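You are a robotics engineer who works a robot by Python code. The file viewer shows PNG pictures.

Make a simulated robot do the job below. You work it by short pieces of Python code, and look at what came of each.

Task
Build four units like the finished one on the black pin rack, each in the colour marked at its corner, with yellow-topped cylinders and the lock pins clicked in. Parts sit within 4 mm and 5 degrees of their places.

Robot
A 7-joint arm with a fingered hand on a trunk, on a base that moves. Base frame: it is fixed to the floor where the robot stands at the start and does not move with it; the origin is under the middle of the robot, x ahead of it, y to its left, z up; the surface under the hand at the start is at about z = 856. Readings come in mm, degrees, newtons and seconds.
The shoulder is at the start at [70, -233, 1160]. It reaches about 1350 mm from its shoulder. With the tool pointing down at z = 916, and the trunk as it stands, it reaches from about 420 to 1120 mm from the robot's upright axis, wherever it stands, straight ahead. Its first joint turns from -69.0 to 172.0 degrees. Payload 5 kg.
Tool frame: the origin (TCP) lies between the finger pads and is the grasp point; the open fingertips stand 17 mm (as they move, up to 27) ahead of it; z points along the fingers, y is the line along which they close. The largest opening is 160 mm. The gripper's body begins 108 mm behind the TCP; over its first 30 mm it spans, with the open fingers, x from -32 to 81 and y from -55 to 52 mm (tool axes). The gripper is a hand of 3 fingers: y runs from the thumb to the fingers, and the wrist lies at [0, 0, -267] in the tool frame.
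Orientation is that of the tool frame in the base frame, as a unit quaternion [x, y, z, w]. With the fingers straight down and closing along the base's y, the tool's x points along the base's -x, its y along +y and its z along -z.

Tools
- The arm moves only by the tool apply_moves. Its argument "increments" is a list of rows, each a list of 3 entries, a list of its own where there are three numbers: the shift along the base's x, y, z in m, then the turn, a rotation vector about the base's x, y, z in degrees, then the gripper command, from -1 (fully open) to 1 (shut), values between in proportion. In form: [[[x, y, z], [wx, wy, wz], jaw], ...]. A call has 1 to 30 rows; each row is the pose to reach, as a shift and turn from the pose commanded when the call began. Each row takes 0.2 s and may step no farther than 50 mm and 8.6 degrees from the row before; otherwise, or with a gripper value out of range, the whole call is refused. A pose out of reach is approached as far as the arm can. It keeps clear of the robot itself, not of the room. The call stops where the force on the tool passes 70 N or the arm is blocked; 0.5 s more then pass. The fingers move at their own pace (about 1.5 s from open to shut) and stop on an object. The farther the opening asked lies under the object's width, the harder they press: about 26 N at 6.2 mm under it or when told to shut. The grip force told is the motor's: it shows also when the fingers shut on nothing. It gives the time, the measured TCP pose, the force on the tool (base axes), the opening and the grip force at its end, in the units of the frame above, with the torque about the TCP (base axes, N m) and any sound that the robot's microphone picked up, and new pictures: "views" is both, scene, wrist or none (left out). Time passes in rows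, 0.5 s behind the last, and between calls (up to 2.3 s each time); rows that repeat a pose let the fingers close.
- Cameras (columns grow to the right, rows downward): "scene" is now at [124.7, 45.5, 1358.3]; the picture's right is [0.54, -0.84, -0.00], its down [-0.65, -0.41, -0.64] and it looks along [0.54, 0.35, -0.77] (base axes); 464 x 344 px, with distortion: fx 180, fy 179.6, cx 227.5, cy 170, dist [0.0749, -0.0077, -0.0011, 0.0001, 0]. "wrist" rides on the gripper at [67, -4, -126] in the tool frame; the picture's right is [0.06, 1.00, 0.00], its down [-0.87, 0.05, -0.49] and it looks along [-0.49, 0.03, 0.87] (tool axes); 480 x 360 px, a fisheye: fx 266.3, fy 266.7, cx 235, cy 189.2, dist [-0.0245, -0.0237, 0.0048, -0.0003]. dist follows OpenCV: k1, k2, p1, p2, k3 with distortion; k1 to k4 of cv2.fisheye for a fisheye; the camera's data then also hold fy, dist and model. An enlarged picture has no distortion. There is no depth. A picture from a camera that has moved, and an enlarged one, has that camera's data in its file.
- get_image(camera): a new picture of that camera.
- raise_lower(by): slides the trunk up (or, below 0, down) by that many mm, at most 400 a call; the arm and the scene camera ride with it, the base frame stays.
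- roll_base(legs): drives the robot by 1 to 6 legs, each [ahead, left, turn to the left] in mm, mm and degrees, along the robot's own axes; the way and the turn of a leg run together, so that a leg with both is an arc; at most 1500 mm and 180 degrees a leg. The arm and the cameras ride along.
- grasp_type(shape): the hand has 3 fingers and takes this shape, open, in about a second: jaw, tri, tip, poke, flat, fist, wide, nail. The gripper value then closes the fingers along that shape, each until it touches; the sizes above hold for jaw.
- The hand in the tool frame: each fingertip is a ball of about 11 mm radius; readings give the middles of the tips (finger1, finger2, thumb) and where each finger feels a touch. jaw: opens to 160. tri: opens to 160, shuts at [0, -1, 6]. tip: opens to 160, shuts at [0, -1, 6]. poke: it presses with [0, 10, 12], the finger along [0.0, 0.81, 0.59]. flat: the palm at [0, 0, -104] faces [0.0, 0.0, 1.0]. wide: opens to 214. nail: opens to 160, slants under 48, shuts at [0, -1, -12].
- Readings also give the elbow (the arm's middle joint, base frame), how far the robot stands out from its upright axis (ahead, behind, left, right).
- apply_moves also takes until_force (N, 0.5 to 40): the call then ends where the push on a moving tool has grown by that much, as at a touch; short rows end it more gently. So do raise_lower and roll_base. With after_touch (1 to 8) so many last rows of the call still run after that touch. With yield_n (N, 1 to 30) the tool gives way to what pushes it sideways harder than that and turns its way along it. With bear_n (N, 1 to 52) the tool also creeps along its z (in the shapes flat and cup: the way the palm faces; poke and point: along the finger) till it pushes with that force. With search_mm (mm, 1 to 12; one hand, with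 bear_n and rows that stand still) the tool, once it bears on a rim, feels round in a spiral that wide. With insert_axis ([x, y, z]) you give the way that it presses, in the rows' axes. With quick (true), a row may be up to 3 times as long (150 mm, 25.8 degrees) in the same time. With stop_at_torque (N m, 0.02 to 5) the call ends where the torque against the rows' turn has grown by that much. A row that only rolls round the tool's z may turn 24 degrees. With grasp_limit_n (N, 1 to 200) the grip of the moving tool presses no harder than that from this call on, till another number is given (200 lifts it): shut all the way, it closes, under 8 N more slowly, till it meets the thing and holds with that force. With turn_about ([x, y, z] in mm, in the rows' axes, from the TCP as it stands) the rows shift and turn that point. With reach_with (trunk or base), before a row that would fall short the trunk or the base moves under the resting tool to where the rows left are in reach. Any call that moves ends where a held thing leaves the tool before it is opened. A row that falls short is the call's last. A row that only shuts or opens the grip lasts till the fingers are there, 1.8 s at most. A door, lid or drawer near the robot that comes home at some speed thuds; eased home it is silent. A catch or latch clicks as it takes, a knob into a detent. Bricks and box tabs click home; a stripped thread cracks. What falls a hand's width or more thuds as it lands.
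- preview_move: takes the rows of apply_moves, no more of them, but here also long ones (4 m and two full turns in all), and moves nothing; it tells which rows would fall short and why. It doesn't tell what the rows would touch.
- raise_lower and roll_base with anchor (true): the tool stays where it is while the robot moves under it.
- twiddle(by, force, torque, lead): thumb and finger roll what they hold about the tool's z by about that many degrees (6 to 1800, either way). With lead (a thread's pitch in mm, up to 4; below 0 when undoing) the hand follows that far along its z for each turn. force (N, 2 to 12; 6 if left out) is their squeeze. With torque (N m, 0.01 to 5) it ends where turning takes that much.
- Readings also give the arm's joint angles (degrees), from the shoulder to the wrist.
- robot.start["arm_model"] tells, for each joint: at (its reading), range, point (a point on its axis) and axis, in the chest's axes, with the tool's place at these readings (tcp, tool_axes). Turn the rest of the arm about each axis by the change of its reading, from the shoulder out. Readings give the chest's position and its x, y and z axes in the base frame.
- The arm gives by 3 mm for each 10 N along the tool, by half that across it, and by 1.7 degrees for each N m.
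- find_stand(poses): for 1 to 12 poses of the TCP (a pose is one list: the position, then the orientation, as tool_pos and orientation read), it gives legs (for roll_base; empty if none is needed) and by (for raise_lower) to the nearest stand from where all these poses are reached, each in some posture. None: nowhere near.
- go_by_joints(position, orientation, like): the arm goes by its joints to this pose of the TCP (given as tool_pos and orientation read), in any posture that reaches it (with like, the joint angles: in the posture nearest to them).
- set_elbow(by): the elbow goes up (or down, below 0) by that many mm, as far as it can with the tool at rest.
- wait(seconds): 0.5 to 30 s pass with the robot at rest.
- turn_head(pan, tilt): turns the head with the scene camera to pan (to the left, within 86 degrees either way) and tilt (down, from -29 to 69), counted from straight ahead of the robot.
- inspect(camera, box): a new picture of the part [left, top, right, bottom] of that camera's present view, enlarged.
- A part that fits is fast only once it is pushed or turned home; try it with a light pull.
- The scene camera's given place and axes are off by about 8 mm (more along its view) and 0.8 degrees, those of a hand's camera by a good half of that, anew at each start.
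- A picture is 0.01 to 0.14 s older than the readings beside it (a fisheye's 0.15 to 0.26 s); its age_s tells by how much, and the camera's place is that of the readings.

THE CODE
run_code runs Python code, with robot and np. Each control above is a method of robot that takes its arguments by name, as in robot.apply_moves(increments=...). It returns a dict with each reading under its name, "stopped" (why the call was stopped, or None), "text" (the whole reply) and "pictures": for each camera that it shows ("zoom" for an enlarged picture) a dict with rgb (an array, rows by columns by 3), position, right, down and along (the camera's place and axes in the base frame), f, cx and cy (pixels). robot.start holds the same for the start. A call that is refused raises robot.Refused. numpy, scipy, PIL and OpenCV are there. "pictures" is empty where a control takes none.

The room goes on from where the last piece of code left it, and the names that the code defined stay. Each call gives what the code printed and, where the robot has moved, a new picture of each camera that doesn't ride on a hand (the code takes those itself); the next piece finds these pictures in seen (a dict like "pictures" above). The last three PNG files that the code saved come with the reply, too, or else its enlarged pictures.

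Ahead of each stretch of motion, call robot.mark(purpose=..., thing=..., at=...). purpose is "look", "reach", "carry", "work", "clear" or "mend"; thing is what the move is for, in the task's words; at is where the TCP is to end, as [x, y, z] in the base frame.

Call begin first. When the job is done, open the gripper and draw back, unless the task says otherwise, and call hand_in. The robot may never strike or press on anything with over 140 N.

Request:
begin()

```text
The code runs in /workdir/runs/start0.
clock: 0.0
tool_pos: [305.4, 371.0, 1135.0]
orientation: [0.0, 1.0, 0.001, -0.001]
force: [-0.1, 0.6, 0.5]
torque: [0.01, 0.03, -0.02]
finger_gap: 160.0
grasp_force: 0.0
shape: jaw
fingertips: [[15.2, 90.4, 7.2], [-15.0, 90.7, 7.7], [-0.8, -92.4, 3.9]]
joint angles: [130.3, -16.9, -74.6, 103.6, -81.1, 37.3, 128.8]
elbow: [464.0, -33.0, 1511.4]
trunk travel left (down, up): [-550.0, 390.0]
robot x, y, heading: [-1.6, 1.2, 0.2]
stands out: [572.0, 280.0, 473.0, 319.0]
chest position: [3.6, 0.7, 1158.1]
chest axes: [[1.0, 0.0, -0.0031], [0.0, 1.0, -0.0002], [0.0031, 0.0002, 1.0]]
head pan, tilt: [32.7, 49.9]
at 0 s; pictures: scene
```

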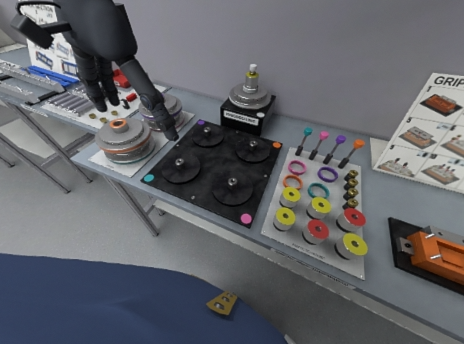

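```python
from PIL import Image
import json
print(robot.start.keys())
for k,v in robot.start.items():
    if k not in('pictures','text'): print(k, v)
p=robot.start['pictures']['scene']
print({k:v for k,v in p.items() if k!='rgb'})
r=robot.inspect(camera='scene', box=[205,55,295,145])
print(r['text'])
r=robot.inspect(camera='scene', box=[255,115,385,285])
r=robot.inspect(camera='scene', box=[130,110,290,235])
```

```text
dict_keys(['stopped', 'text', 'clock', 'tool_pos', 'orientation', 'force', 'torque', 'finger_gap', 'grasp_force', 'shape', 'fingertips', 'joint angles', 'elbow', 'trunk travel left (down, up)', 'robot x, y, heading', 'stands out', 'chest position', 'chest axes', 'head pan, tilt', 'pictures', 'arm_model'])
stopped None
clock 0.0
tool_pos [305.4, 371.0, 1135.0]
orientation [0.0, 1.0, 0.001, -0.001]
force [-0.1, 0.6, 0.5]
torque [0.01, 0.03, -0.02]
finger_gap 160.0
grasp_force 0.0
shape jaw
fingertips [[15.2, 90.4, 7.2], [-15.0, 90.7, 7.7], [-0.8, -92.4, 3.9]]
joint angles [130.3, -16.9, -74.6, 103.6, -81.1, 37.3, 128.8]
elbow [464.0, -33.0, 1511.4]
trunk travel left (down, up) [-550.0, 390.0]
robot x, y, heading [-1.6, 1.2, 0.2]
stands out [572.0, 280.0, 473.0, 319.0]
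chest position [3.6, 0.7, 1158.1]
chest axes [[1.0, 0.0, -0.0031], [0.0, 1.0, -0.0002], [0.0031, 0.0002, 1.0]]
head pan, tilt [32.7, 49.9]
arm_model {'at': [130.34, -16.89, -74.56, 103.57, -81.09, 37.28, 128.81], 'range': [[-66.0, 170.0], [-23.0, 147.0], [-147.0, 147.0], [2.0, 144.0], [-84.0, 84.0], [-115.0, 115.0], [-172.0, 172.0]], 'point': [[66.4, -145.5, 0.7], [66.4, -233.5, 0.7], [189.0, -184.5, 105.4], [460.4, -35.6, 350.6], [252.2, 334.6, 320.2], [297.0, 370.4, 245.5], [297.3, 370.5, 190.5]], 'axis': [[0.0, -1.0, -0.0002], [0.6496, 0.0002, -0.7603], [0.7275, 0.2904, 0.6216], [-0.5674, -0.2549, 0.783], [0.6167, 0.4987, 0.6091], [-0.627, 0.779, -0.003], [0.0052, 0.0004, -1.0]], 'slides': [False, False, False, False, False, False, False], 'tcp': [298.4, 370.5, -21.3], 'tool_axes': [[-1.0, -0.0004, -0.0052], [-0.0004, 1.0, 0.0004], [0.0052, 0.0004, -1.0]]}
{'position': array([ 124.7,   45.5, 1358.3]), 'right': array([ 0.5398, -0.8418, -0.0015]), 'down': array([-0.6463, -0.4133, -0.6415]), 'along': array([ 0.5394,  0.3472, -0.7671]), 'f': 180.0, 'cx': 227.5, 'cy': 170.0, 'fy': 179.6, 'dist': array([ 0.0749, -0.0077, -0.0011,  0.0001,  0.    ]), 'model': 'radial', 'age_s': 0.034}
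3.99 times; it has an f, cx and cy of its own
at 0 s; pictures: 002_zoom.png, 003_zoom.png, 004_zoom.png
```

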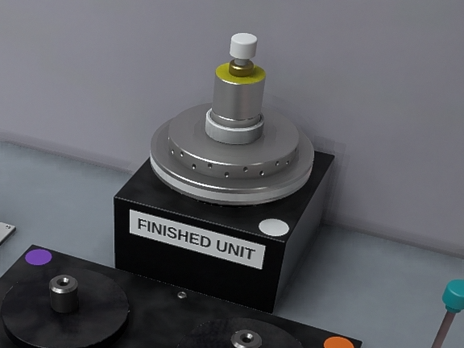

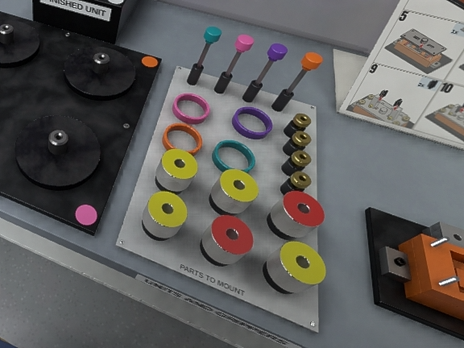

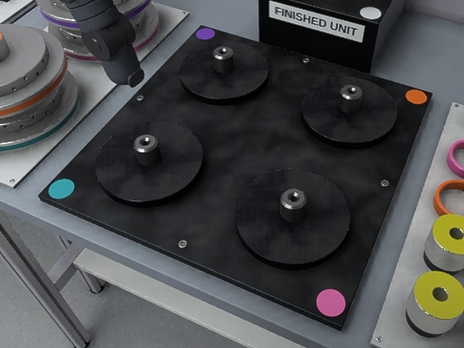

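```python
r=robot.inspect(camera='scene', box=[222,58,282,118])
r=robot.inspect(camera='scene', box=[85,85,195,185])
r=robot.inspect(camera='scene', box=[285,120,370,190])
```

```text
at 0 s; pictures: 005_zoom.png, 006_zoom.png, 007_zoom.png
```

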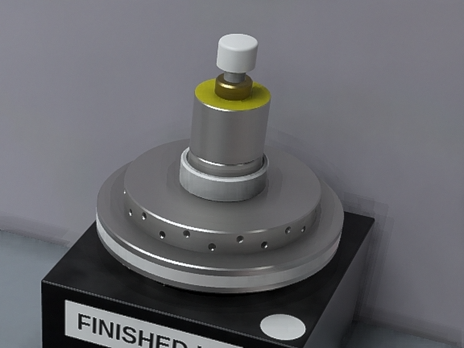

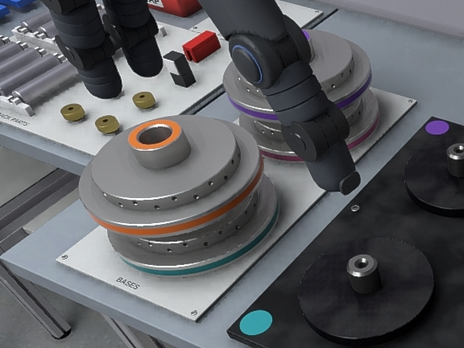

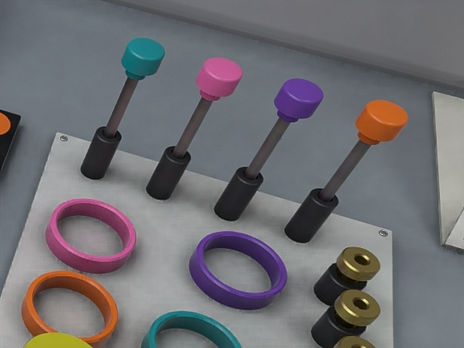

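```python
def save(p,name,scale=2):
    im=Image.fromarray(p['rgb'])
    if scale!=1: im=im.resize((im.width*scale,im.height*scale),Image.LANCZOS)
    im.save(name)
r=robot.get_image(camera='wrist'); w0=r['pictures']['wrist']
print({k:v for k,v in w0.items() if k!='rgb'})
save(w0,'w0.png')
r=robot.get_image(camera='scene'); s0=r['pictures']['scene']
save(s0,'s0.png',3)
```

```text
{'position': array([ 239.5,  365.5, 1261.5]), 'right': array([-0.0625,  0.998 , -0.0012]), 'down': array([0.8691, 0.0549, 0.4916]), 'along': array([ 0.4907,  0.0297, -0.8708]), 'f': 266.3, 'cx': 235.0, 'cy': 189.2, 'fy': 266.7, 'dist': array([-0.0245, -0.0237,  0.0048, -0.0003]), 'model': 'fisheye', 'age_s': 0.212}
at 0 s; pictures: w0.png, s0.png
```

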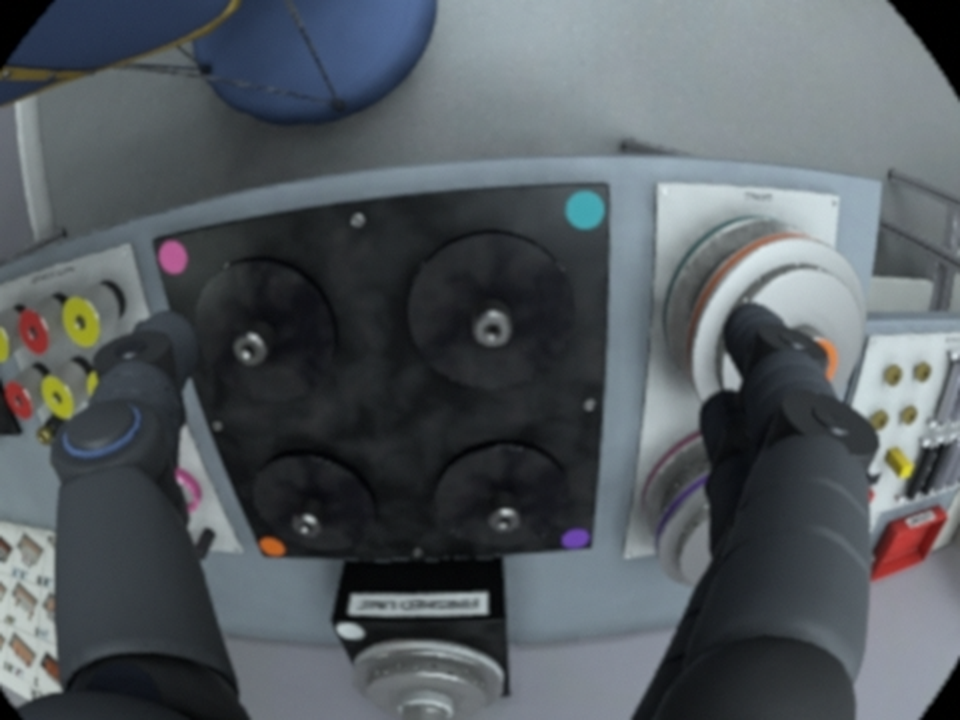

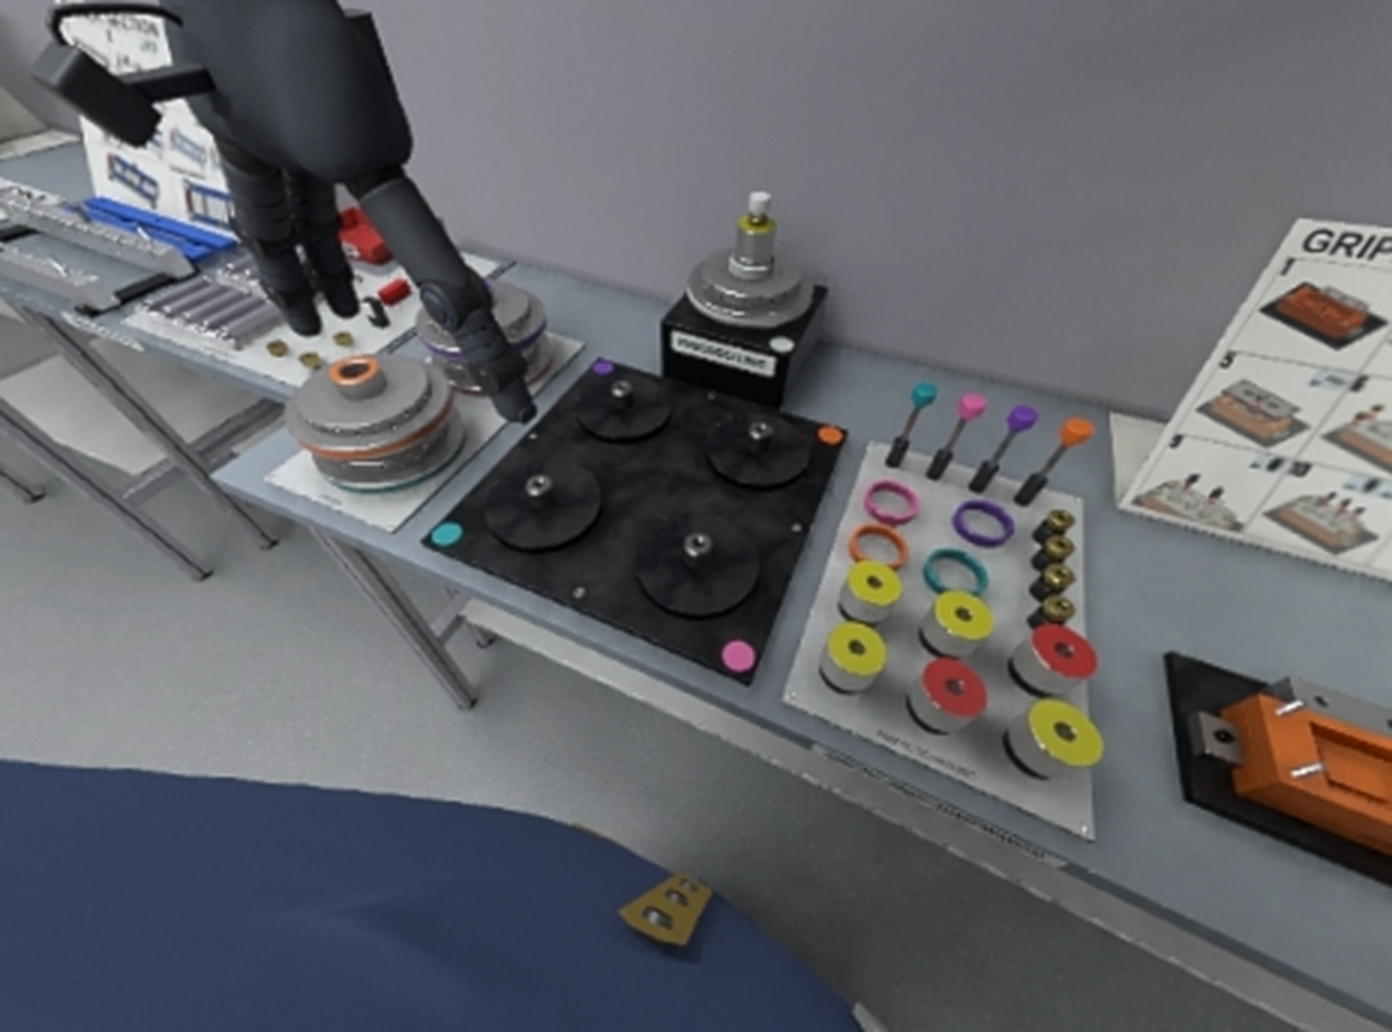

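```python
import cv2
from scipy.spatial.transform import Rotation as Rot
from scipy.optimize import least_squares
def camR(p): return np.array([p['right'],p['down'],p['along']],float)
def Kof(p): return np.array([[p['f'],0,p['cx']],[0,p.get('fy',p['f']),p['cy']],[0,0,1.]])
def ray(p,u,v):
    pt=np.array([[[u,v]]],float)
    if p.get('model')=='fisheye': x,y=cv2.fisheye.undistortPoints(pt,Kof(p),np.array(p['dist'],float))[0,0]
    elif p.get('dist') is not None and np.any(p['dist']): x,y=cv2.undistortPointsIter(pt,Kof(p),np.array(p['dist'],float),None,None,(3,50,1e-9))[0,0]
    else: x,y=(u-p['cx'])/p['f'],(v-p['cy'])/p.get('fy',p['f'])
    d=camR(p).T@np.array([x,y,1.]); return d/np.linalg.norm(d)
def proj(p,X):
    X=np.atleast_2d(np.array(X,float)); c=(X-p['position'])@camR(p).T
    if p.get('model')=='fisheye':
        return cv2.fisheye.projectPoints(c.reshape(-1,1,3),np.zeros(3),np.zeros(3),Kof(p),np.array(p['dist'],float))[0].reshape(-1,2)
    d=p.get('dist'); d=np.zeros(5) if d is None else np.array(d,float)
    return cv2.projectPoints(c,np.zeros(3),np.zeros(3),Kof(p),d)[0].reshape(-1,2)
def onz(p,u,v,z):
    d=ray(p,u,v); return p['position']+d*(z-p['position'][2])/d[2]
def tri(obs):
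    A=np.zeros((3,3));b=np.zeros(3)
    for p,u,v in obs:
        d=ray(p,u,v);M=np.eye(3)-np.outer(d,d);A+=M;b+=M@p['position']
    X=np.linalg.solve(A,b)
    e=[np.linalg.norm(np.cross(X-p['position'],ray(p,u,v))) for p,u,v in obs]
    return X,np.round(e,2)
def zoom(cam,box):
    r=robot.inspect(camera=cam,box=[int(b) for b in box]); return r['pictures']['zoom']
np.set_printoptions(precision=2,suppress=True)
z=zoom('wrist',[190,85,320,200]); print({k:v for k,v in z.items() if k!='rgb'}, z['rgb'].shape)
z=zoom('wrist',[320,85,450,215])
z=zoom('wrist',[160,270,270,360])
```

```text
{'position': array([ 239.5,  365.5, 1261.5]), 'right': array([-0.06,  1.  , -0.  ]), 'down': array([0.87, 0.05, 0.49]), 'along': array([ 0.49,  0.03, -0.87]), 'f': 899.5, 'cx': 162.7, 'cy': 415.0, 'age_s': 0.212} (480, 480, 3)
at 0 s; pictures: 010_zoom.png, 011_zoom.png, 012_zoom.png
```

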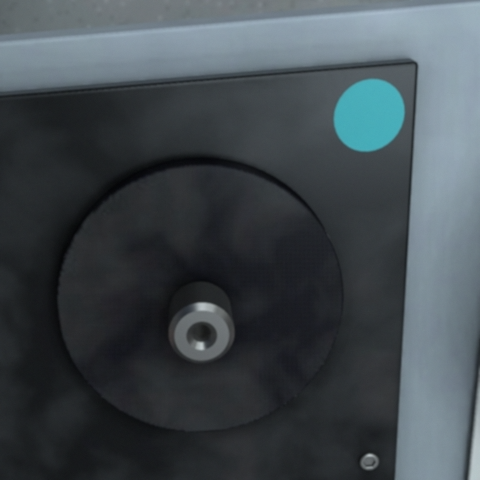

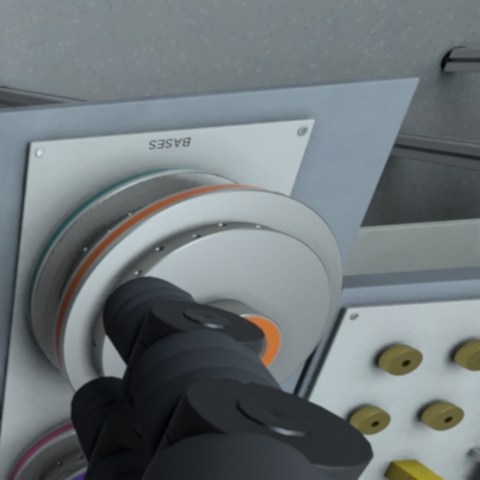

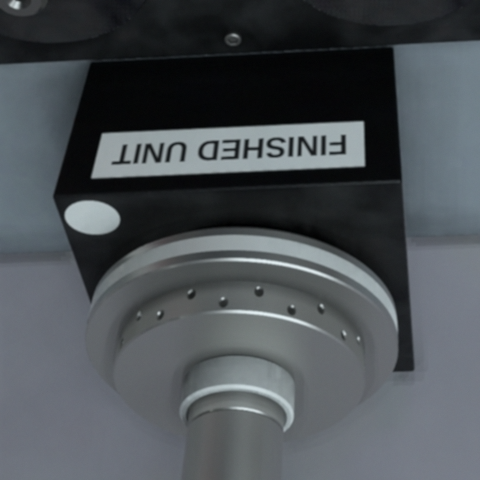

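```python
Z={}
def zs(name,cam,cx,cy,w=None):
    if w is None: w=78 if cam=='scene' else 80
    h=w*344/464 if cam=='scene' else w
    Z[name]=zoom(cam,[round(cx-w/2),round(cy-h/2),round(cx+w/2),round(cy+h/2)]); return Z[name]
def grid(p,name,step=50,scale=2,marks=None):
    from PIL import ImageDraw
    im=Image.fromarray(p['rgb']).resize((p['rgb'].shape[1]*scale,p['rgb'].shape[0]*scale),Image.BICUBIC)
    d=ImageDraw.Draw(im)
    if step:
        for x in range(0,p['rgb'].shape[1],step):
            d.line([((x+.5)*scale,0),((x+.5)*scale,8)],fill=(255,255,0)); d.text(((x+.5)*scale+2,8),str(x),fill=(255,255,0))
        for y in range(0,p['rgb'].shape[0],step):
            d.line([(0,(y+.5)*scale),(8,(y+.5)*scale)],fill=(255,255,0)); d.text((10,(y+.5)*scale-4),str(y),fill=(255,255,0))
    if marks is not None:
        for u,v in marks:
            u=(u+.5)*scale-.5;v=(v+.5)*scale-.5
            d.ellipse([u-1,v-1,u+1,v+1],fill=(255,0,0))
    im.save(name)
grid(zs('s_teal','scene',172,168),'a.png')
grid(zs('s_pink','scene',235,198),'b.png')
grid(zs('s_purple','scene',208,135),'c.png')
for k in Z: print(k,Z[k]['f'],Z[k]['cx'],Z[k]['cy'],Z[k]['rgb'].shape, Z[k]['along'])
```

```text
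s_teal 1080.7 559.6 185.7 (348, 464, 3) [ 0.54  0.35 -0.77]
s_pink 1075.0 187.4 7.5 (348, 464, 3) [ 0.54  0.35 -0.77]
s_purple 1077.2 347.2 381.3 (348, 464, 3) [ 0.54  0.35 -0.77]
at 0 s; pictures: a.png, b.png, c.png
```

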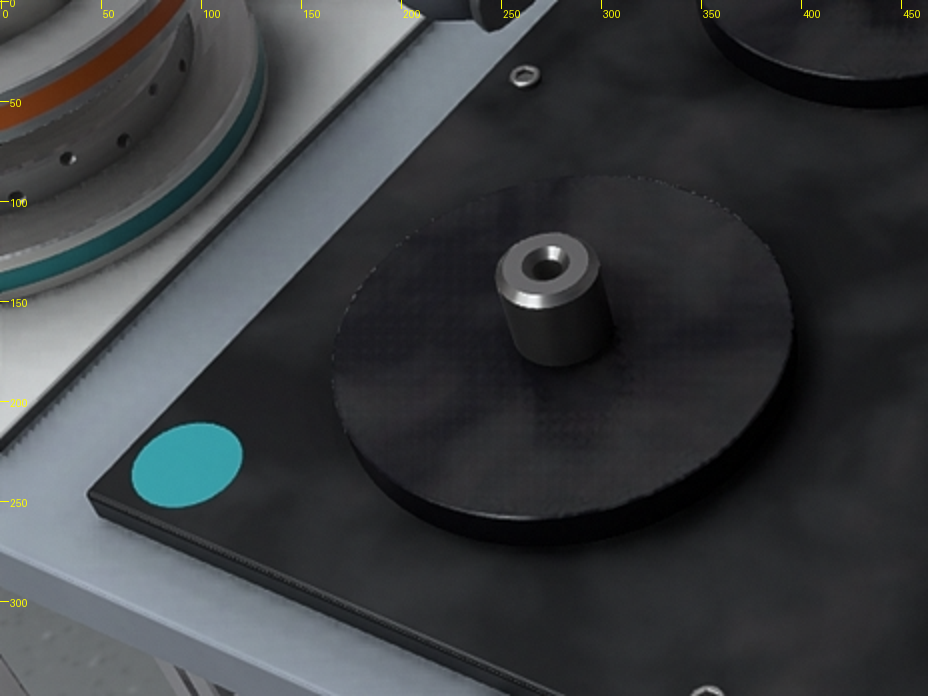

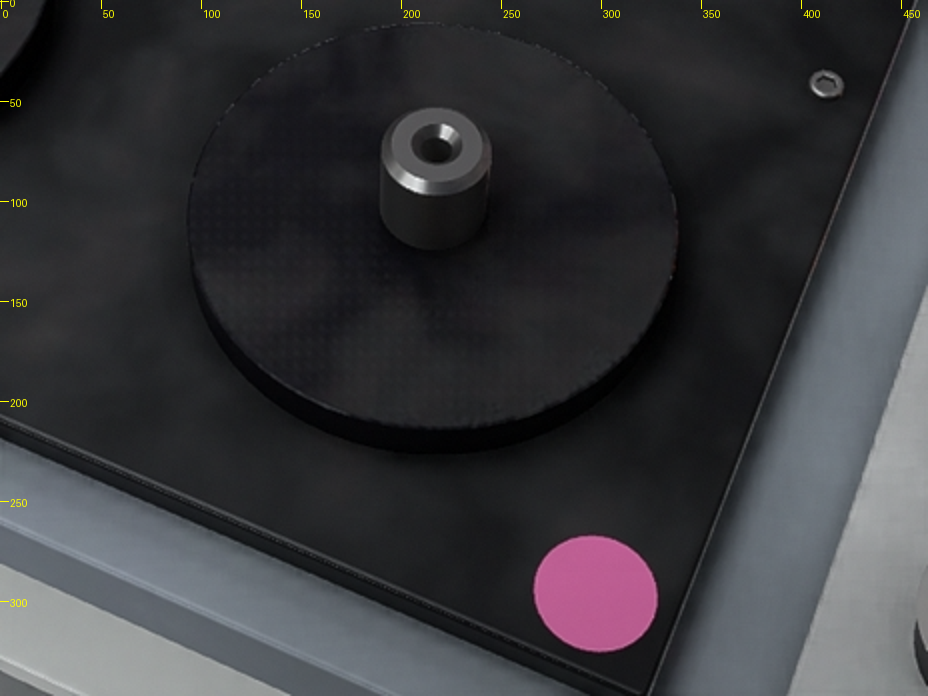

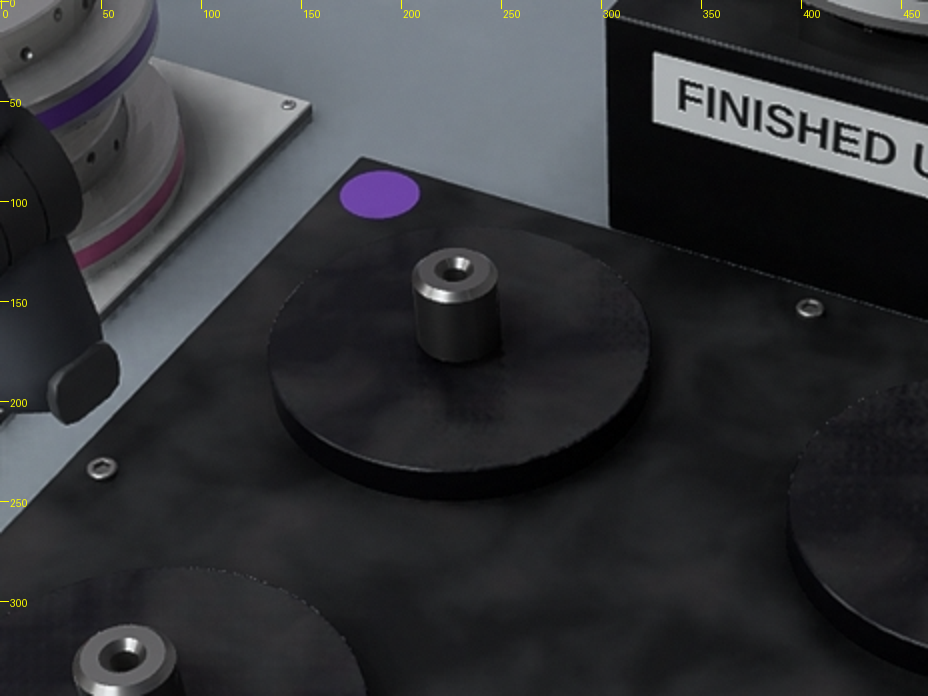

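```python
import time
def tiles(cam,u0,v0,u1,v1):
    w,h=(77,58) if cam=='scene' else (80,80)
    nx=int(np.ceil((u1-u0-w)/(w*0.85)))+1; ny=int(np.ceil((v1-v0-h)/(h*0.85)))+1
    out=[]
    for a in np.linspace(u0,u1-w,max(nx,1)):
        for b in np.linspace(v0,v1-h,max(ny,1)):
            out.append(zoom(cam,[round(a),round(b),round(a)+w,round(b)+h]))
    return out
def sample(T,X):
    # X (...,3) world points -> colour from best tile
    sh=X.shape[:-1]; P=X.reshape(-1,3)
    acc=np.zeros((len(P),3)); wsum=np.zeros(len(P))
    for p in T:
        H,W=p['rgb'].shape[:2]
        if p.get('dist') is None:
            c=(P-p['position'])@camR(p).T
            zc=np.maximum(c[:,2],1e-6)
            u=p['f']*c[:,0]/zc+p['cx']; v=p['f']*c[:,1]/zc+p['cy']
        else:
            uv=proj(p,P);u=uv[:,0];v=uv[:,1]
        w=np.minimum(np.minimum(u,W-1-u),np.minimum(v,H-1-v))
        w=np.clip(w,0,None)**2*(p['f']/1000)**4
        m=w>0
        if not m.any(): continue
        col=cv2.remap(p['rgb'],u.reshape(sh).astype(np.float32),v.reshape(sh).astype(np.float32),cv2.INTER_CUBIC).reshape(-1,3)
        acc[m]+=col[m]*w[m,None]; wsum[m]+=w[m]
    return (acc/np.maximum(wsum,1e-9)[:,None]).reshape(sh+(3,)).astype(np.uint8)
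def ortho(T,z,x0,x1,y0,y1,s=3,name=None,step=20,circles=(),gain=1.0):
    # picture: up=+x, left=+y
    xs=x1-(np.arange(int((x1-x0)*s))+.5)/s; ys=y1-(np.arange(int((y1-y0)*s))+.5)/s
    X=np.stack(np.broadcast_arrays(xs[:,None],ys[None,:],np.full((1,1),float(z))),-1)
    im=sample(T,X)
    if name:
        from PIL import ImageDraw
        o=im if gain==1 else (255*(im/255.)**(1/gain)).astype(np.uint8)
        I=Image.fromarray(o); d=ImageDraw.Draw(I)
        for x in range(int(np.ceil(x0/step))*step,int(x1)+1,step):
            r=(x1-x)*s; d.line([(0,r),(8,r)],fill=(255,255,0)); d.text((10,r-5),str(x),fill=(255,255,0))
        for y in range(int(np.ceil(y0/step))*step,int(y1)+1,step):
            c=(y1-y)*s; d.line([(c,0),(c,8)],fill=(255,255,0)); d.text((c-8,10),str(y),fill=(255,255,0))
        for cx,cy,r in circles:
            c=(y1-cy)*s; rr=(x1-cx)*s
            d.ellipse([c-r*s,rr-r*s,c+r*s,rr+r*s],outline=(255,0,0))
        I.save(name)
    return im
t=time.time()
TS0=tiles('scene',82,56,378,288)
TW0=tiles('wrist',0,80,450,360)
print(len(TS0),len(TW0),time.time()-t)
ortho(TS0,864,220,760,-150,680,1.4,'a.png',50,gain=1.3)
ortho(TW0,864,220,760,-150,680,1.4,'b.png',50,gain=1.3)
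```

```text
25 28 60.029494762420654
at 0 s; pictures: a.png, b.png
```

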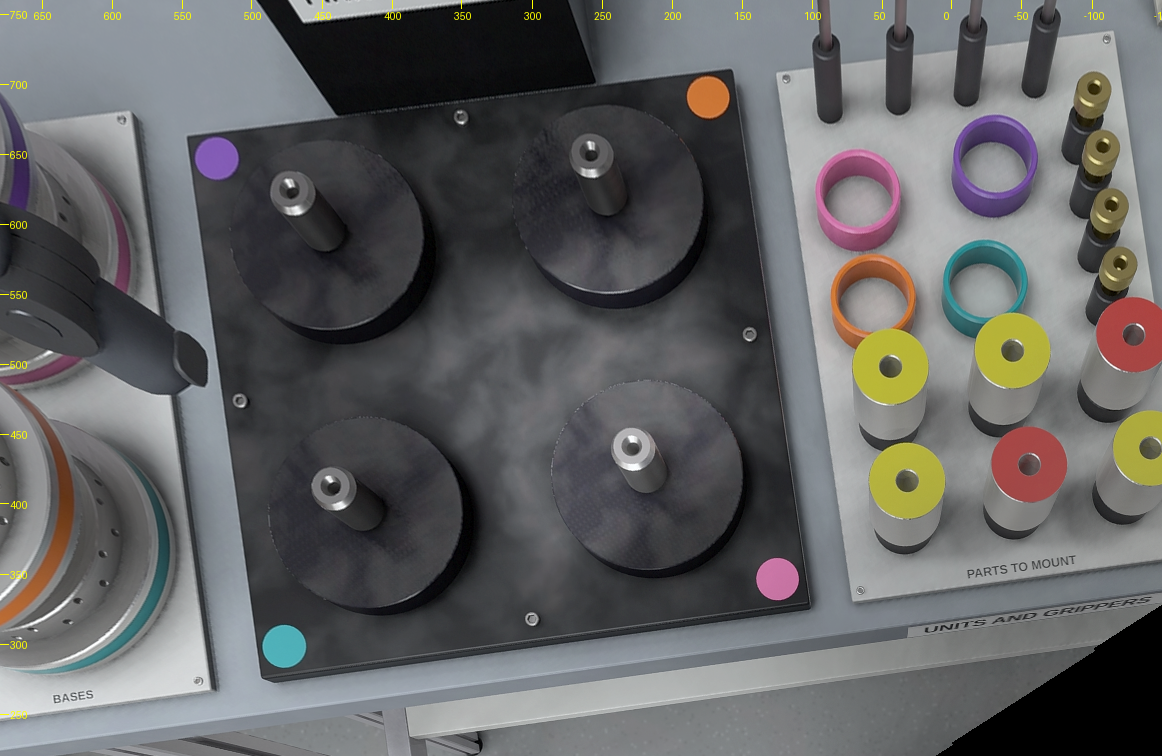

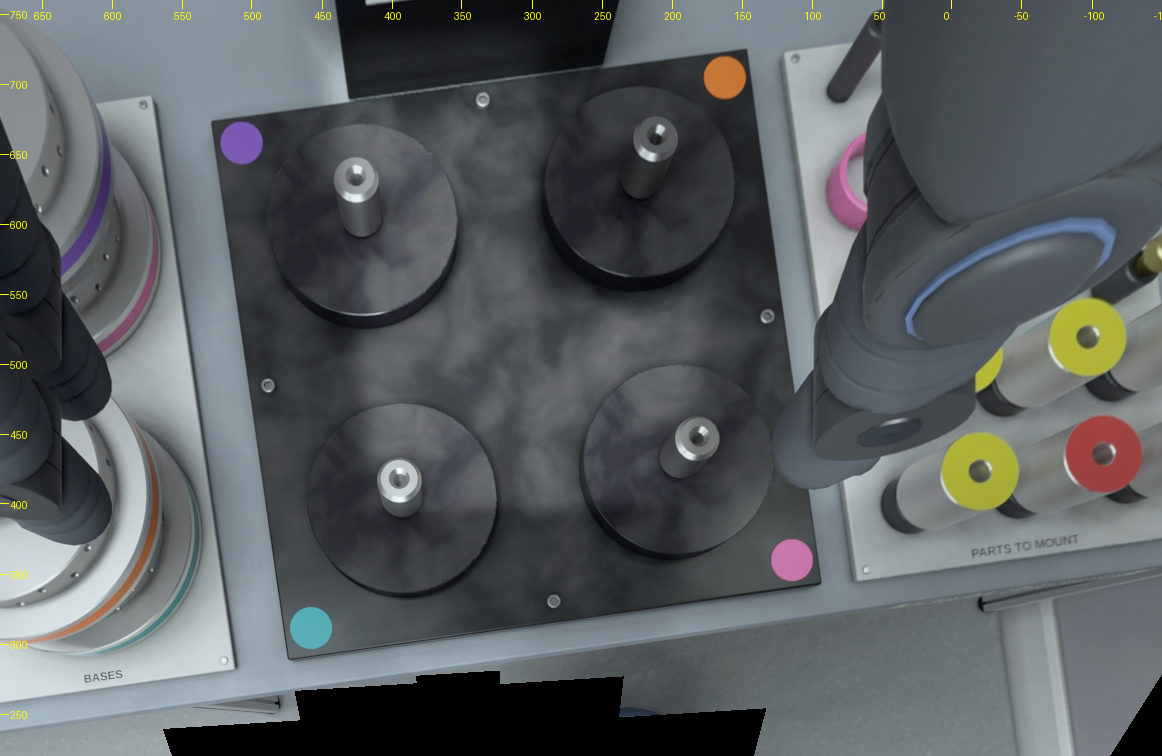

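```python
def fitcirc(T,cx,cy,z,r,dr=2.5,arc=(0,360),n=120,it=3,fixr=False,sign=0,ret=False):
    # edge circle on the plane z; returns x,y,r,rms
    for k in range(it):
        a=np.radians(np.linspace(arc[0],arc[1],n,endpoint=False))
        rs=r+np.arange(-dr,dr+1e-6,0.1)
        X=np.stack([cx+np.cos(a)[:,None]*rs,cy+np.sin(a)[:,None]*rs,np.full((n,len(rs)),float(z))],-1)
        im=sample(T,X).astype(np.float32)
        im=cv2.GaussianBlur(im,(0,0),sigmaX=2.0,sigmaY=0.7)
        g=np.gradient(im,axis=1)
        G=np.linalg.norm(g,axis=2) if sign==0 else np.clip(sign*g.sum(2),0,None)
        G[:,:2]=0;G[:,-2:]=0
        j=G.argmax(1); w=G.max(1)
        rr=np.array([ (rs[max(0,i-3):i+4]*G[m,max(0,i-3):i+4]**2).sum()/max((G[m,max(0,i-3):i+4]**2).sum(),1e-9) for m,i in enumerate(j)])
        ok=w>0.25*np.median(w)+1e-6
        px=cx+np.cos(a)*rr; py=cy+np.sin(a)*rr
        if fixr:
            f=lambda q:(np.hypot(px-q[0],py-q[1])-r)[ok]
            q=least_squares(f,[cx,cy],loss='cauchy',f_scale=0.15); cx,cy=q.x
        else:
            f=lambda q:(np.hypot(px-q[0],py-q[1])-q[2])[ok]
            q=least_squares(f,[cx,cy,r],loss='cauchy',f_scale=0.15); cx,cy,r=q.x
        dr=max(dr*0.6,1.0)
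    return np.array([cx,cy,r,np.median(np.abs(q.fun))])
def px2(u,v,x1=760,y1=680,s=1.4): return x1-v/s,y1-u/s
FS={'d_purple':(216,158,15),'d_orange':(708,97,15),'d_teal':(284,646,15),'d_pink':(777,579,15),'sc_far':(461,117,5),'sc_left':(240,401,5),'sc_right':(749,334,5),'sc_near':(532,619,5)}
FW={'d_purple':(241,143,15),'d_orange':(724,77,15),'d_teal':(311,628,15),'d_pink':(791,560,15),'sc_far':(483,99,5),'sc_left':(268,385,5),'sc_right':(767,316,5),'sc_near':(553,601,5)}
mS={};mW={}
for k in FS:
    u,v,r=FS[k]; mS[k]=fitcirc(TS0,*px2(u,v),864,r,dr=2 if r>10 else 1.2)
    u,v,r=FW[k]; mW[k]=fitcirc(TW0,*px2(u,v),864,r,dr=2 if r>10 else 1.2)
    print(k,mS[k],mW[k])
for m in (mS,mW):
    P=[m[k][:2] for k in ['d_teal','d_pink','d_orange','d_purple']]
    print([round(np.linalg.norm(P[i]-P[(i+1)%4]),2) for i in range(4)],np.linalg.norm(P[0]-P[2]),np.linalg.norm(P[1]-P[3]))
```

```text
d_purple [646.82 525.14  15.24   0.17] [657.87 507.4   15.17   0.02]
d_orange [690.48 174.11  15.02   0.1 ] [704.55 162.26  15.12   0.09]
d_teal [298.31 476.91  15.37   0.1 ] [311.44 457.8   14.99   0.01]
d_pink [346.33 124.58  15.09   0.03] [359.86 114.28  14.95   0.01]
sc_far [676.32 350.62   4.91   0.11] [688.93 335.04   4.98   0.1 ]
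sc_left [473.83 508.74   4.86   0.11] [484.85 488.66   4.7    0.09]
sc_right [521.36 144.47   4.92   0.09] [534.14 131.75   4.96   0.02]
sc_near [317.84 300.2    4.58   0.09] [330.63 284.33   4.63   0.01]
[np.float64(355.58), np.float64(347.7), np.float64(353.73), np.float64(351.83)] 495.4619439832204 500.7375399792758
[np.float64(346.92), np.float64(348.01), np.float64(348.28), np.float64(349.97)] 491.8150732287448 493.30640430343914
at 0 s; pictures: none, as the robot has not moved
```

```python
def reproj(T,x,y,z0,z1):
    c=T[0]['position']; return c[:2]+(np.array([x,y])-c[:2])*(z1-c[2])/(z0-c[2])
PS={'p_purple':(292,190),'p_orange':(591,154),'p_teal':(332,487),'p_pink':(632,447)}
PW={'p_purple':(356,177),'p_orange':(656,137),'p_teal':(399,478),'p_pink':(698,437)}
for k in PS:
    x,y=px2(*PS[k]); a=fitcirc(TS0,x,y,864,7.2,dr=1.2); b=fitcirc(TS0,x,y,864,13,dr=1.2)
    x,y=px2(*PW[k]); c=fitcirc(TW0,x,y,864,7.2,dr=1.2); d=fitcirc(TW0,x,y,864,13,dr=1.2)
    print(k,a,b,c,d)
ortho(TS0,864,380,470,400,490,8,'a.png',10,gain=1.3)
ortho(TW0,864,380,470,350,440,8,'b.png',10,gain=1.3)
ortho(TS0,864,320,860,-220,140,2,'c.png',50,gain=1.3)
```

```text
p_purple [624.96 473.22   7.33   0.08] [624.85 473.11  13.12   0.16] [634.54 425.84   7.4    0.08] [634.47 425.81  13.29   0.1 ]
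p_orange [651.8  258.75   7.26   0.07] [651.77 258.69  13.01   0.09] [663.68 210.54   7.41   0.06] [663.68 210.53  13.19   0.11]
p_teal [412.93 443.73   7.34   0.08] [412.94 443.7   13.23   0.1 ] [418.28 394.86   7.44   0.01] [418.26 394.88  13.23   0.01]
p_pink [441.46 228.74   7.32   0.07] [441.39 228.76  13.05   0.09] [448.3  180.54   7.4    0.02] [448.41 180.13  13.42   0.14]
at 0 s; pictures: a.png, b.png, c.png
```

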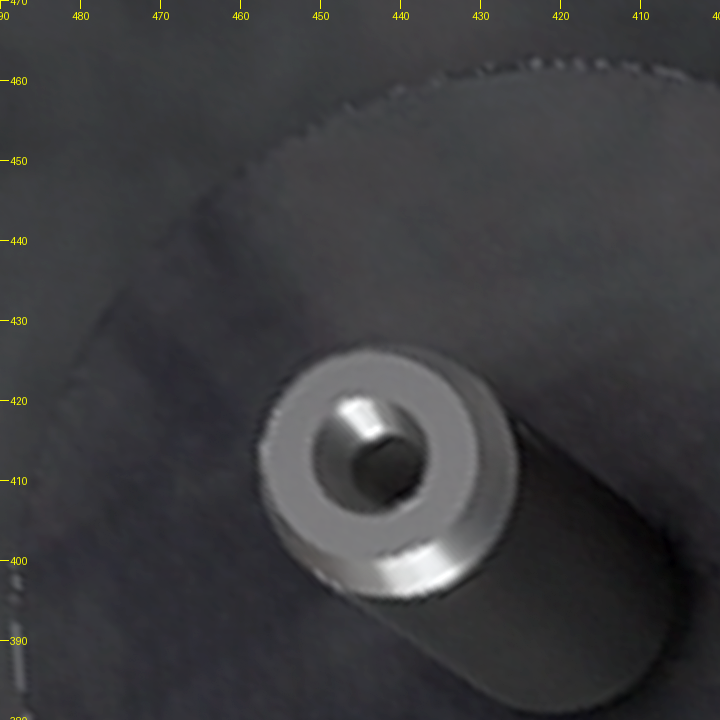

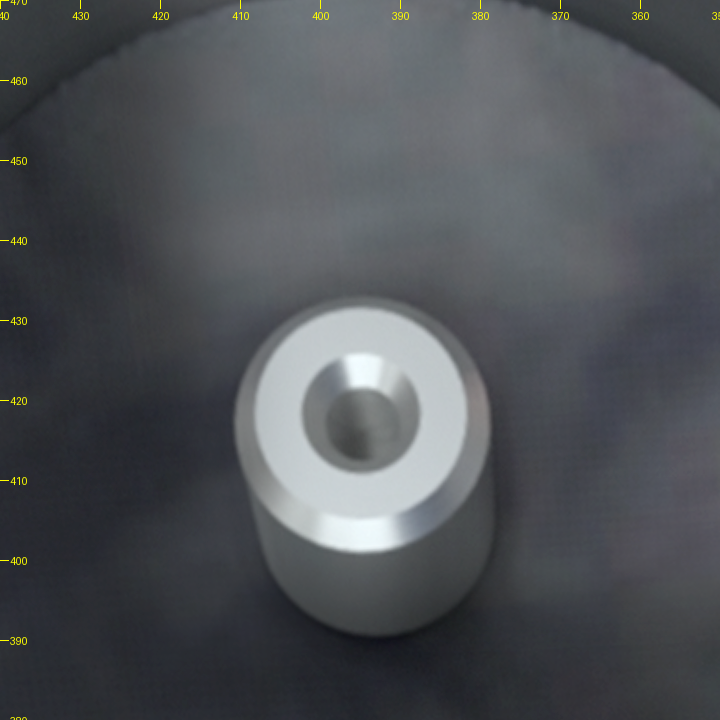

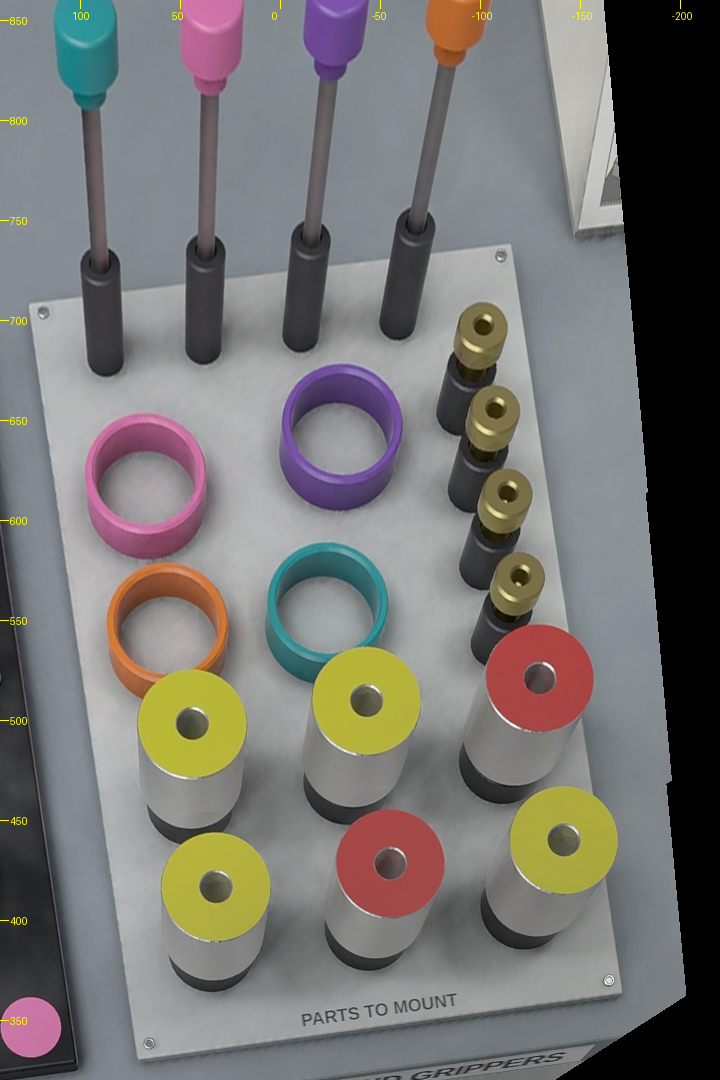

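```python
VIEWS={}; OBS=[]
def addview(name,T,cam): VIEWS[name]=dict(cam=cam,pos=np.array(T[0]['position'],float),R=camR(T[0]),T=T)
def addobs(view,feat,X,sig=0.15):
    global OBS
    v=VIEWS[view]; d=v['R']@(np.array(X,float)-v['pos']); 
    OBS=[o for o in OBS if not(o[0]==view and o[1]==feat)]
    OBS.append((view,feat,d/np.linalg.norm(d),sig))
addview('S0',TS0,'scene'); addview('W0',TW0,'wrist')
for k in FS:
    dz=0
    addobs('S0',k,[mS[k][0],mS[k][1],864],0.15 if k[0]=='d' else 0.3); addobs('W0',k,[mW[k][0],mW[k][1],864],0.15 if k[0]=='d' else 0.3)
for k in PS:
    x,y=px2(*PS[k]); a=fitcirc(TS0,x,y,864,7.2,dr=1.2); addobs('S0',k,[a[0],a[1],864])
    x,y=px2(*PW[k]); c=fitcirc(TW0,x,y,864,7.2,dr=1.2); addobs('W0',k,[c[0],c[1],864])
for k,(su,sv,wu,wv) in {'c_y1':(907,481,980,471),'c_r1':(1029,464,1104,454),'c_y3':(1012,350,1087,337)}.items():
    a=fitcirc(TS0,*px2(su,sv),864,27,dr=2); c=fitcirc(TW0,*px2(wu,wv),864,27.5,dr=2)
    a2=fitcirc(TS0,a[0],a[1],864,8,dr=1); c2=fitcirc(TW0,c[0],c[1],864,8,dr=1)
    print(k,a,a2,c,c2)
    addobs('S0',k,[a2[0],a2[1],864],0.3);addobs('W0',k,[c2[0],c2[1],864],0.3)
for k,(su,sv,wu,wv) in {'t_nl':(860,590,866,570),'t_fl':(786,79,795,58),'b_nr':(198,680,224,660),'b_fr':(122,119,143,104)}.items():
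    a=fitcirc(TS0,*px2(su,sv),864,3,dr=1); c=fitcirc(TW0,*px2(wu,wv),864,3,dr=1)
    print(k,a,c)
    addobs('S0',k,[a[0],a[1],864],0.5);addobs('W0',k,[c[0],c[1],864],0.5)
CAL={'scene':np.zeros(6),'wrist':np.zeros(6)}
def corr(pos,R,c):
    return pos+R.T@c[:3], Rot.from_rotvec(np.radians(c[3:])).as_matrix()@R
PT={}
def bundle(verbose=True,vsig=(0.15,0.03),zprior=None):
    feats=sorted({o[1] for o in OBS}); fi={f:i for i,f in enumerate(feats)}
    vs=list(VIEWS); vi={v:i for i,v in enumerate(vs)}
    X0=[]
    for f in feats:
        if f in PT: X0.append(PT[f]); continue
        A=np.zeros((3,3));b=np.zeros(3)
        oo=[o for o in OBS if o[1]==f]
        for o in oo:
            v=VIEWS[o[0]];pos,R=corr(v['pos'],v['R'],CAL[v['cam']]);d=R.T@o[2];M=np.eye(3)-np.outer(d,d);A+=M;b+=M@pos
        A[2,2]+=1e-3;b[2]+=1e-3*880
        X0.append(np.linalg.solve(A,b))
    nF=len(feats)
    def res(q,det=False):
        C={'scene':q[:6],'wrist':q[6:12]}; X=q[12:12+3*nF].reshape(-1,3); V=q[12+3*nF:].reshape(-1,6)
        r=[];D=[]
        cams={v:corr(VIEWS[v]['pos'],VIEWS[v]['R'],C[VIEWS[v]['cam']]+V[vi[v]]) for v in vs}
        for v,f,d,s in OBS:
            pos,R=cams[v]; c=R@(X[fi[f]]-pos); e=np.cross(c,d); r.append(e/s); D.append((v,f,np.linalg.norm(e)))
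        r.append(C['scene']/np.array([4,4,8,.5,.5,.5])); r.append(C['wrist']/np.array([2.5,2.5,4,.3,.3,.3]))
        r.append((V/np.array([vsig[0]]*3+[vsig[1]]*3)).ravel())
        for g,s in GROUPS:
            zz=np.array([X[fi[f],2] for f in g if f in fi])
            if len(zz)>1: r.append((zz-zz.mean())/s)
        for g in SQUARES:
            P=np.array([X[fi[f],:2] for f in g]); 
            for i in range(4):
                a=P[(i+1)%4]-P[i];b=P[(i+2)%4]-P[(i+1)%4]
                r.append((np.array([-a[1],a[0]])-b)/0.2)
        r.append((X[:,2]-880)/500)
        for f,z,s in ZPRI: r.append([(X[fi[f],2]-z)/s])
        if det: return D
        return np.concatenate(r)
    q0=np.concatenate([CAL['scene'],CAL['wrist'],np.ravel(X0),np.zeros(6*len(vs))])
    s=least_squares(res,q0,loss='soft_l1',f_scale=2.0,x_scale='jac')
    q=s.x; CAL['scene']=q[:6];CAL['wrist']=q[6:12]
    for f in feats: PT[f]=q[12+3*fi[f]:15+3*fi[f]].copy()
    for v in vs: VIEWS[v]['d']=q[12+3*nF+6*vi[v]:][:6].copy()
    cov=np.linalg.pinv(s.jac.T@s.jac); sd=np.sqrt(np.diag(cov))
    if verbose:
        print('cost',s.cost,'n',len(OBS)); print('scene',CAL['scene'],sd[:6]);print('wrist',CAL['wrist'],sd[6:12])
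        for f in feats: print(f,PT[f],sd[12+3*fi[f]:15+3*fi[f]],[round(float(e),2) for v,ff,e in res(q,True) if ff==f])
        for v in vs: print(v,VIEWS[v]['d'])
GROUPS=[(['d_teal','d_pink','d_orange','d_purple'],0.05),(['p_teal','p_pink','p_orange','p_purple'],0.05),(['sc_far','sc_left','sc_right','sc_near'],0.1),(['c_y1','c_r1','c_y3'],0.1),(['t_nl','t_fl','b_nr','b_fr'],0.3)]
SQUARES=[['d_teal','d_pink','d_orange','d_purple'],['p_teal','p_pink','p_orange','p_purple']]
ZPRI=[]
bundle()
```

```text
c_y1 [416.36  32.32  27.39   0.08] [416.73  31.99   8.28   0.08] [423.27 -20.25  27.57   0.1 ] [423.38 -20.37   8.3    0.09]
c_r1 [428.23 -55.23  26.97   0.11] [427.88 -55.15   7.59   0.09] [ 435.67 -108.5    27.29    0.1 ] [ 435.86 -108.65    8.4     0.13]
c_y3 [509.32 -42.97  27.22   0.1 ] [509.74 -43.37   8.23   0.09] [519.22 -97.24  27.51   0.14] [519.31 -97.25   8.25   0.09]
t_nl [337.94  65.07   2.34   0.19] [352.75  61.42   1.84   0.09]
t_fl [703.63 118.24   3.12   0.18] [718.4  111.73   3.04   0.18]
b_nr [274.2  539.22   2.7    0.12] [287.98 520.35   2.49   0.03]
b_fr [674.43 593.09   3.25   0.12] [685.11 577.52   3.09   0.11]
cost 7.576351237559004 n 38
scene [ 3.41 -2.06  9.3   0.01 -0.98  0.49] [3.78 3.02 5.7  0.05 0.18 0.21]
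wrist [ 0.54 -1.35 -2.27 -0.23  0.38  0.07] [2.5  2.29 3.81 0.05 0.15 0.24]
b_fr [677.73 572.3  865.94] [8.79 5.79 7.69] [0.02, 0.01]
b_nr [284.62 517.56 866.02] [3.16 4.56 7.69] [0.57, 0.42]
c_r1 [406.21 -50.77 917.85] [4.4  7.   6.84] [0.23, 0.22]
c_y1 [395.54  26.7  917.85] [4.16 5.68 6.84] [0.04, 0.03]
c_y3 [479.1  -40.71 917.85] [5.39 6.91 6.84] [0.01, 0.01]
d_orange [692.29 162.58 871.95] [8.77 4.25 7.56] [0.04, 0.07]
d_pink [353.88 115.19 871.95] [3.57 4.22 7.56] [0.02, 0.03]
d_purple [644.9  501.   871.95] [8.1  4.65 7.56] [0.05, 0.02]
d_teal [306.5  453.62 871.95] [3.18 3.57 7.56] [0.03, 0.06]
p_orange [606.59 227.26 914.79] [7.29 3.34 6.86] [0.03, 0.07]
p_pink [418.58 200.92 914.78] [4.32 3.15 6.86] [0.02, 0.07]
p_purple [580.25 415.3  914.79] [6.93 3.47 6.86] [0.02, 0.08]
p_teal [392.21 388.92 914.78] [4.02 2.86 6.86] [0.01, 0.08]
sc_far [673.6  332.58 874.1 ] [8.49 3.22 7.53] [0.05, 0.04]
sc_left [474.88 482.64 874.11] [5.31 4.13 7.53] [0.04, 0.03]
sc_near [324.77 283.72 874.11] [3.21 2.38 7.53] [0.09, 0.07]
sc_right [523.79 133.7  874.11] [5.95 4.22 7.53] [0.04, 0.05]
t_fl [713.31 108.75 865.93] [9.19 5.01 7.69] [0.02, 0.02]
t_nl [348.59  57.64 865.86] [3.6  5.14 7.69] [0.26, 0.32]
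S0 [ 0. -0.  0.  0. -0.  0.]
W0 [ 0. -0. -0. -0.  0.  0.]
at 0 s; pictures: none, as the robot has not moved
```

```python
def cal(T,cam,d=None):
    out=[]
    for p in T:
        pos,R=corr(np.array(p['position'],float),camR(p),CAL[cam]+(0 if d is None else d))
        q=dict(p); q['position']=pos;q['right'],q['down'],q['along']=R; out.append(q)
    return out
def CV(name): return cal(VIEWS[name]['T'],VIEWS[name]['cam'],VIEWS[name].get('d'))
def overlay(T,center,half,name,circs=(),s=6,gain=1.3,pts=()):
    # perspective view aimed at center, s px per mm there, upright
    from PIL import ImageDraw
    c=T[0]['position']; center=np.array(center,float)
    a=center-c; a/=np.linalg.norm(a); r=np.cross(a,[0,0,1.]); r/=np.linalg.norm(r); dn=np.cross(a,r)
    hw,hh=half if hasattr(half,'__len__') else (half,half)
    us=(np.arange(int(2*hw*s))+.5)/s-hw; vs=(np.arange(int(2*hh*s))+.5)/s-hh
    X=center+us[None,:,None]*r+vs[:,None,None]*dn
    im=sample(T,X); im=(255*(im/255.)**(1/gain)).astype(np.uint8)
    D=(center-c)@a
    def P(Y):
        Y=np.atleast_2d(Y)-c; k=D/(Y@a); return np.stack([(Y@r*k+hw)*s-.5,(Y@dn*k+hh)*s-.5],1)
    im=np.ascontiguousarray(im)
    for x,y,z,rad in circs:
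        t=np.radians(np.arange(0,360,6 if rad>20 else 15)); Q=P(np.stack([x+rad*np.cos(t),y+rad*np.sin(t),np.full(len(t),z)],1))
        for u,v in Q: cv2.circle(im,(int(round(u*16)),int(round(v*16))),16,(255,0,0),-1,cv2.LINE_AA,4)
    for Y in pts:
        u,v=P(np.array(Y,float))[0]; cv2.circle(im,(int(round(u*16)),int(round(v*16))),32,(0,255,255),-1,cv2.LINE_AA,4)
    if name: Image.fromarray(im).save(name)
    return im,(lambda u,v:center+((u+.5)/s-hw)*r+((v+.5)/s-hh)*dn)
S=CV('S0');W=CV('W0')
_,fA=overlay(S,[745,345,1010],(95,105),'a.png',s=5)
_,fB=overlay(S,[360,630,920],(110,100),'b.png',s=4.5)
_,fC=overlay(S,[640,-10,930],(150,100),'c.png',s=4)
```

```text
at 0 s; pictures: a.png, b.png, c.png
```

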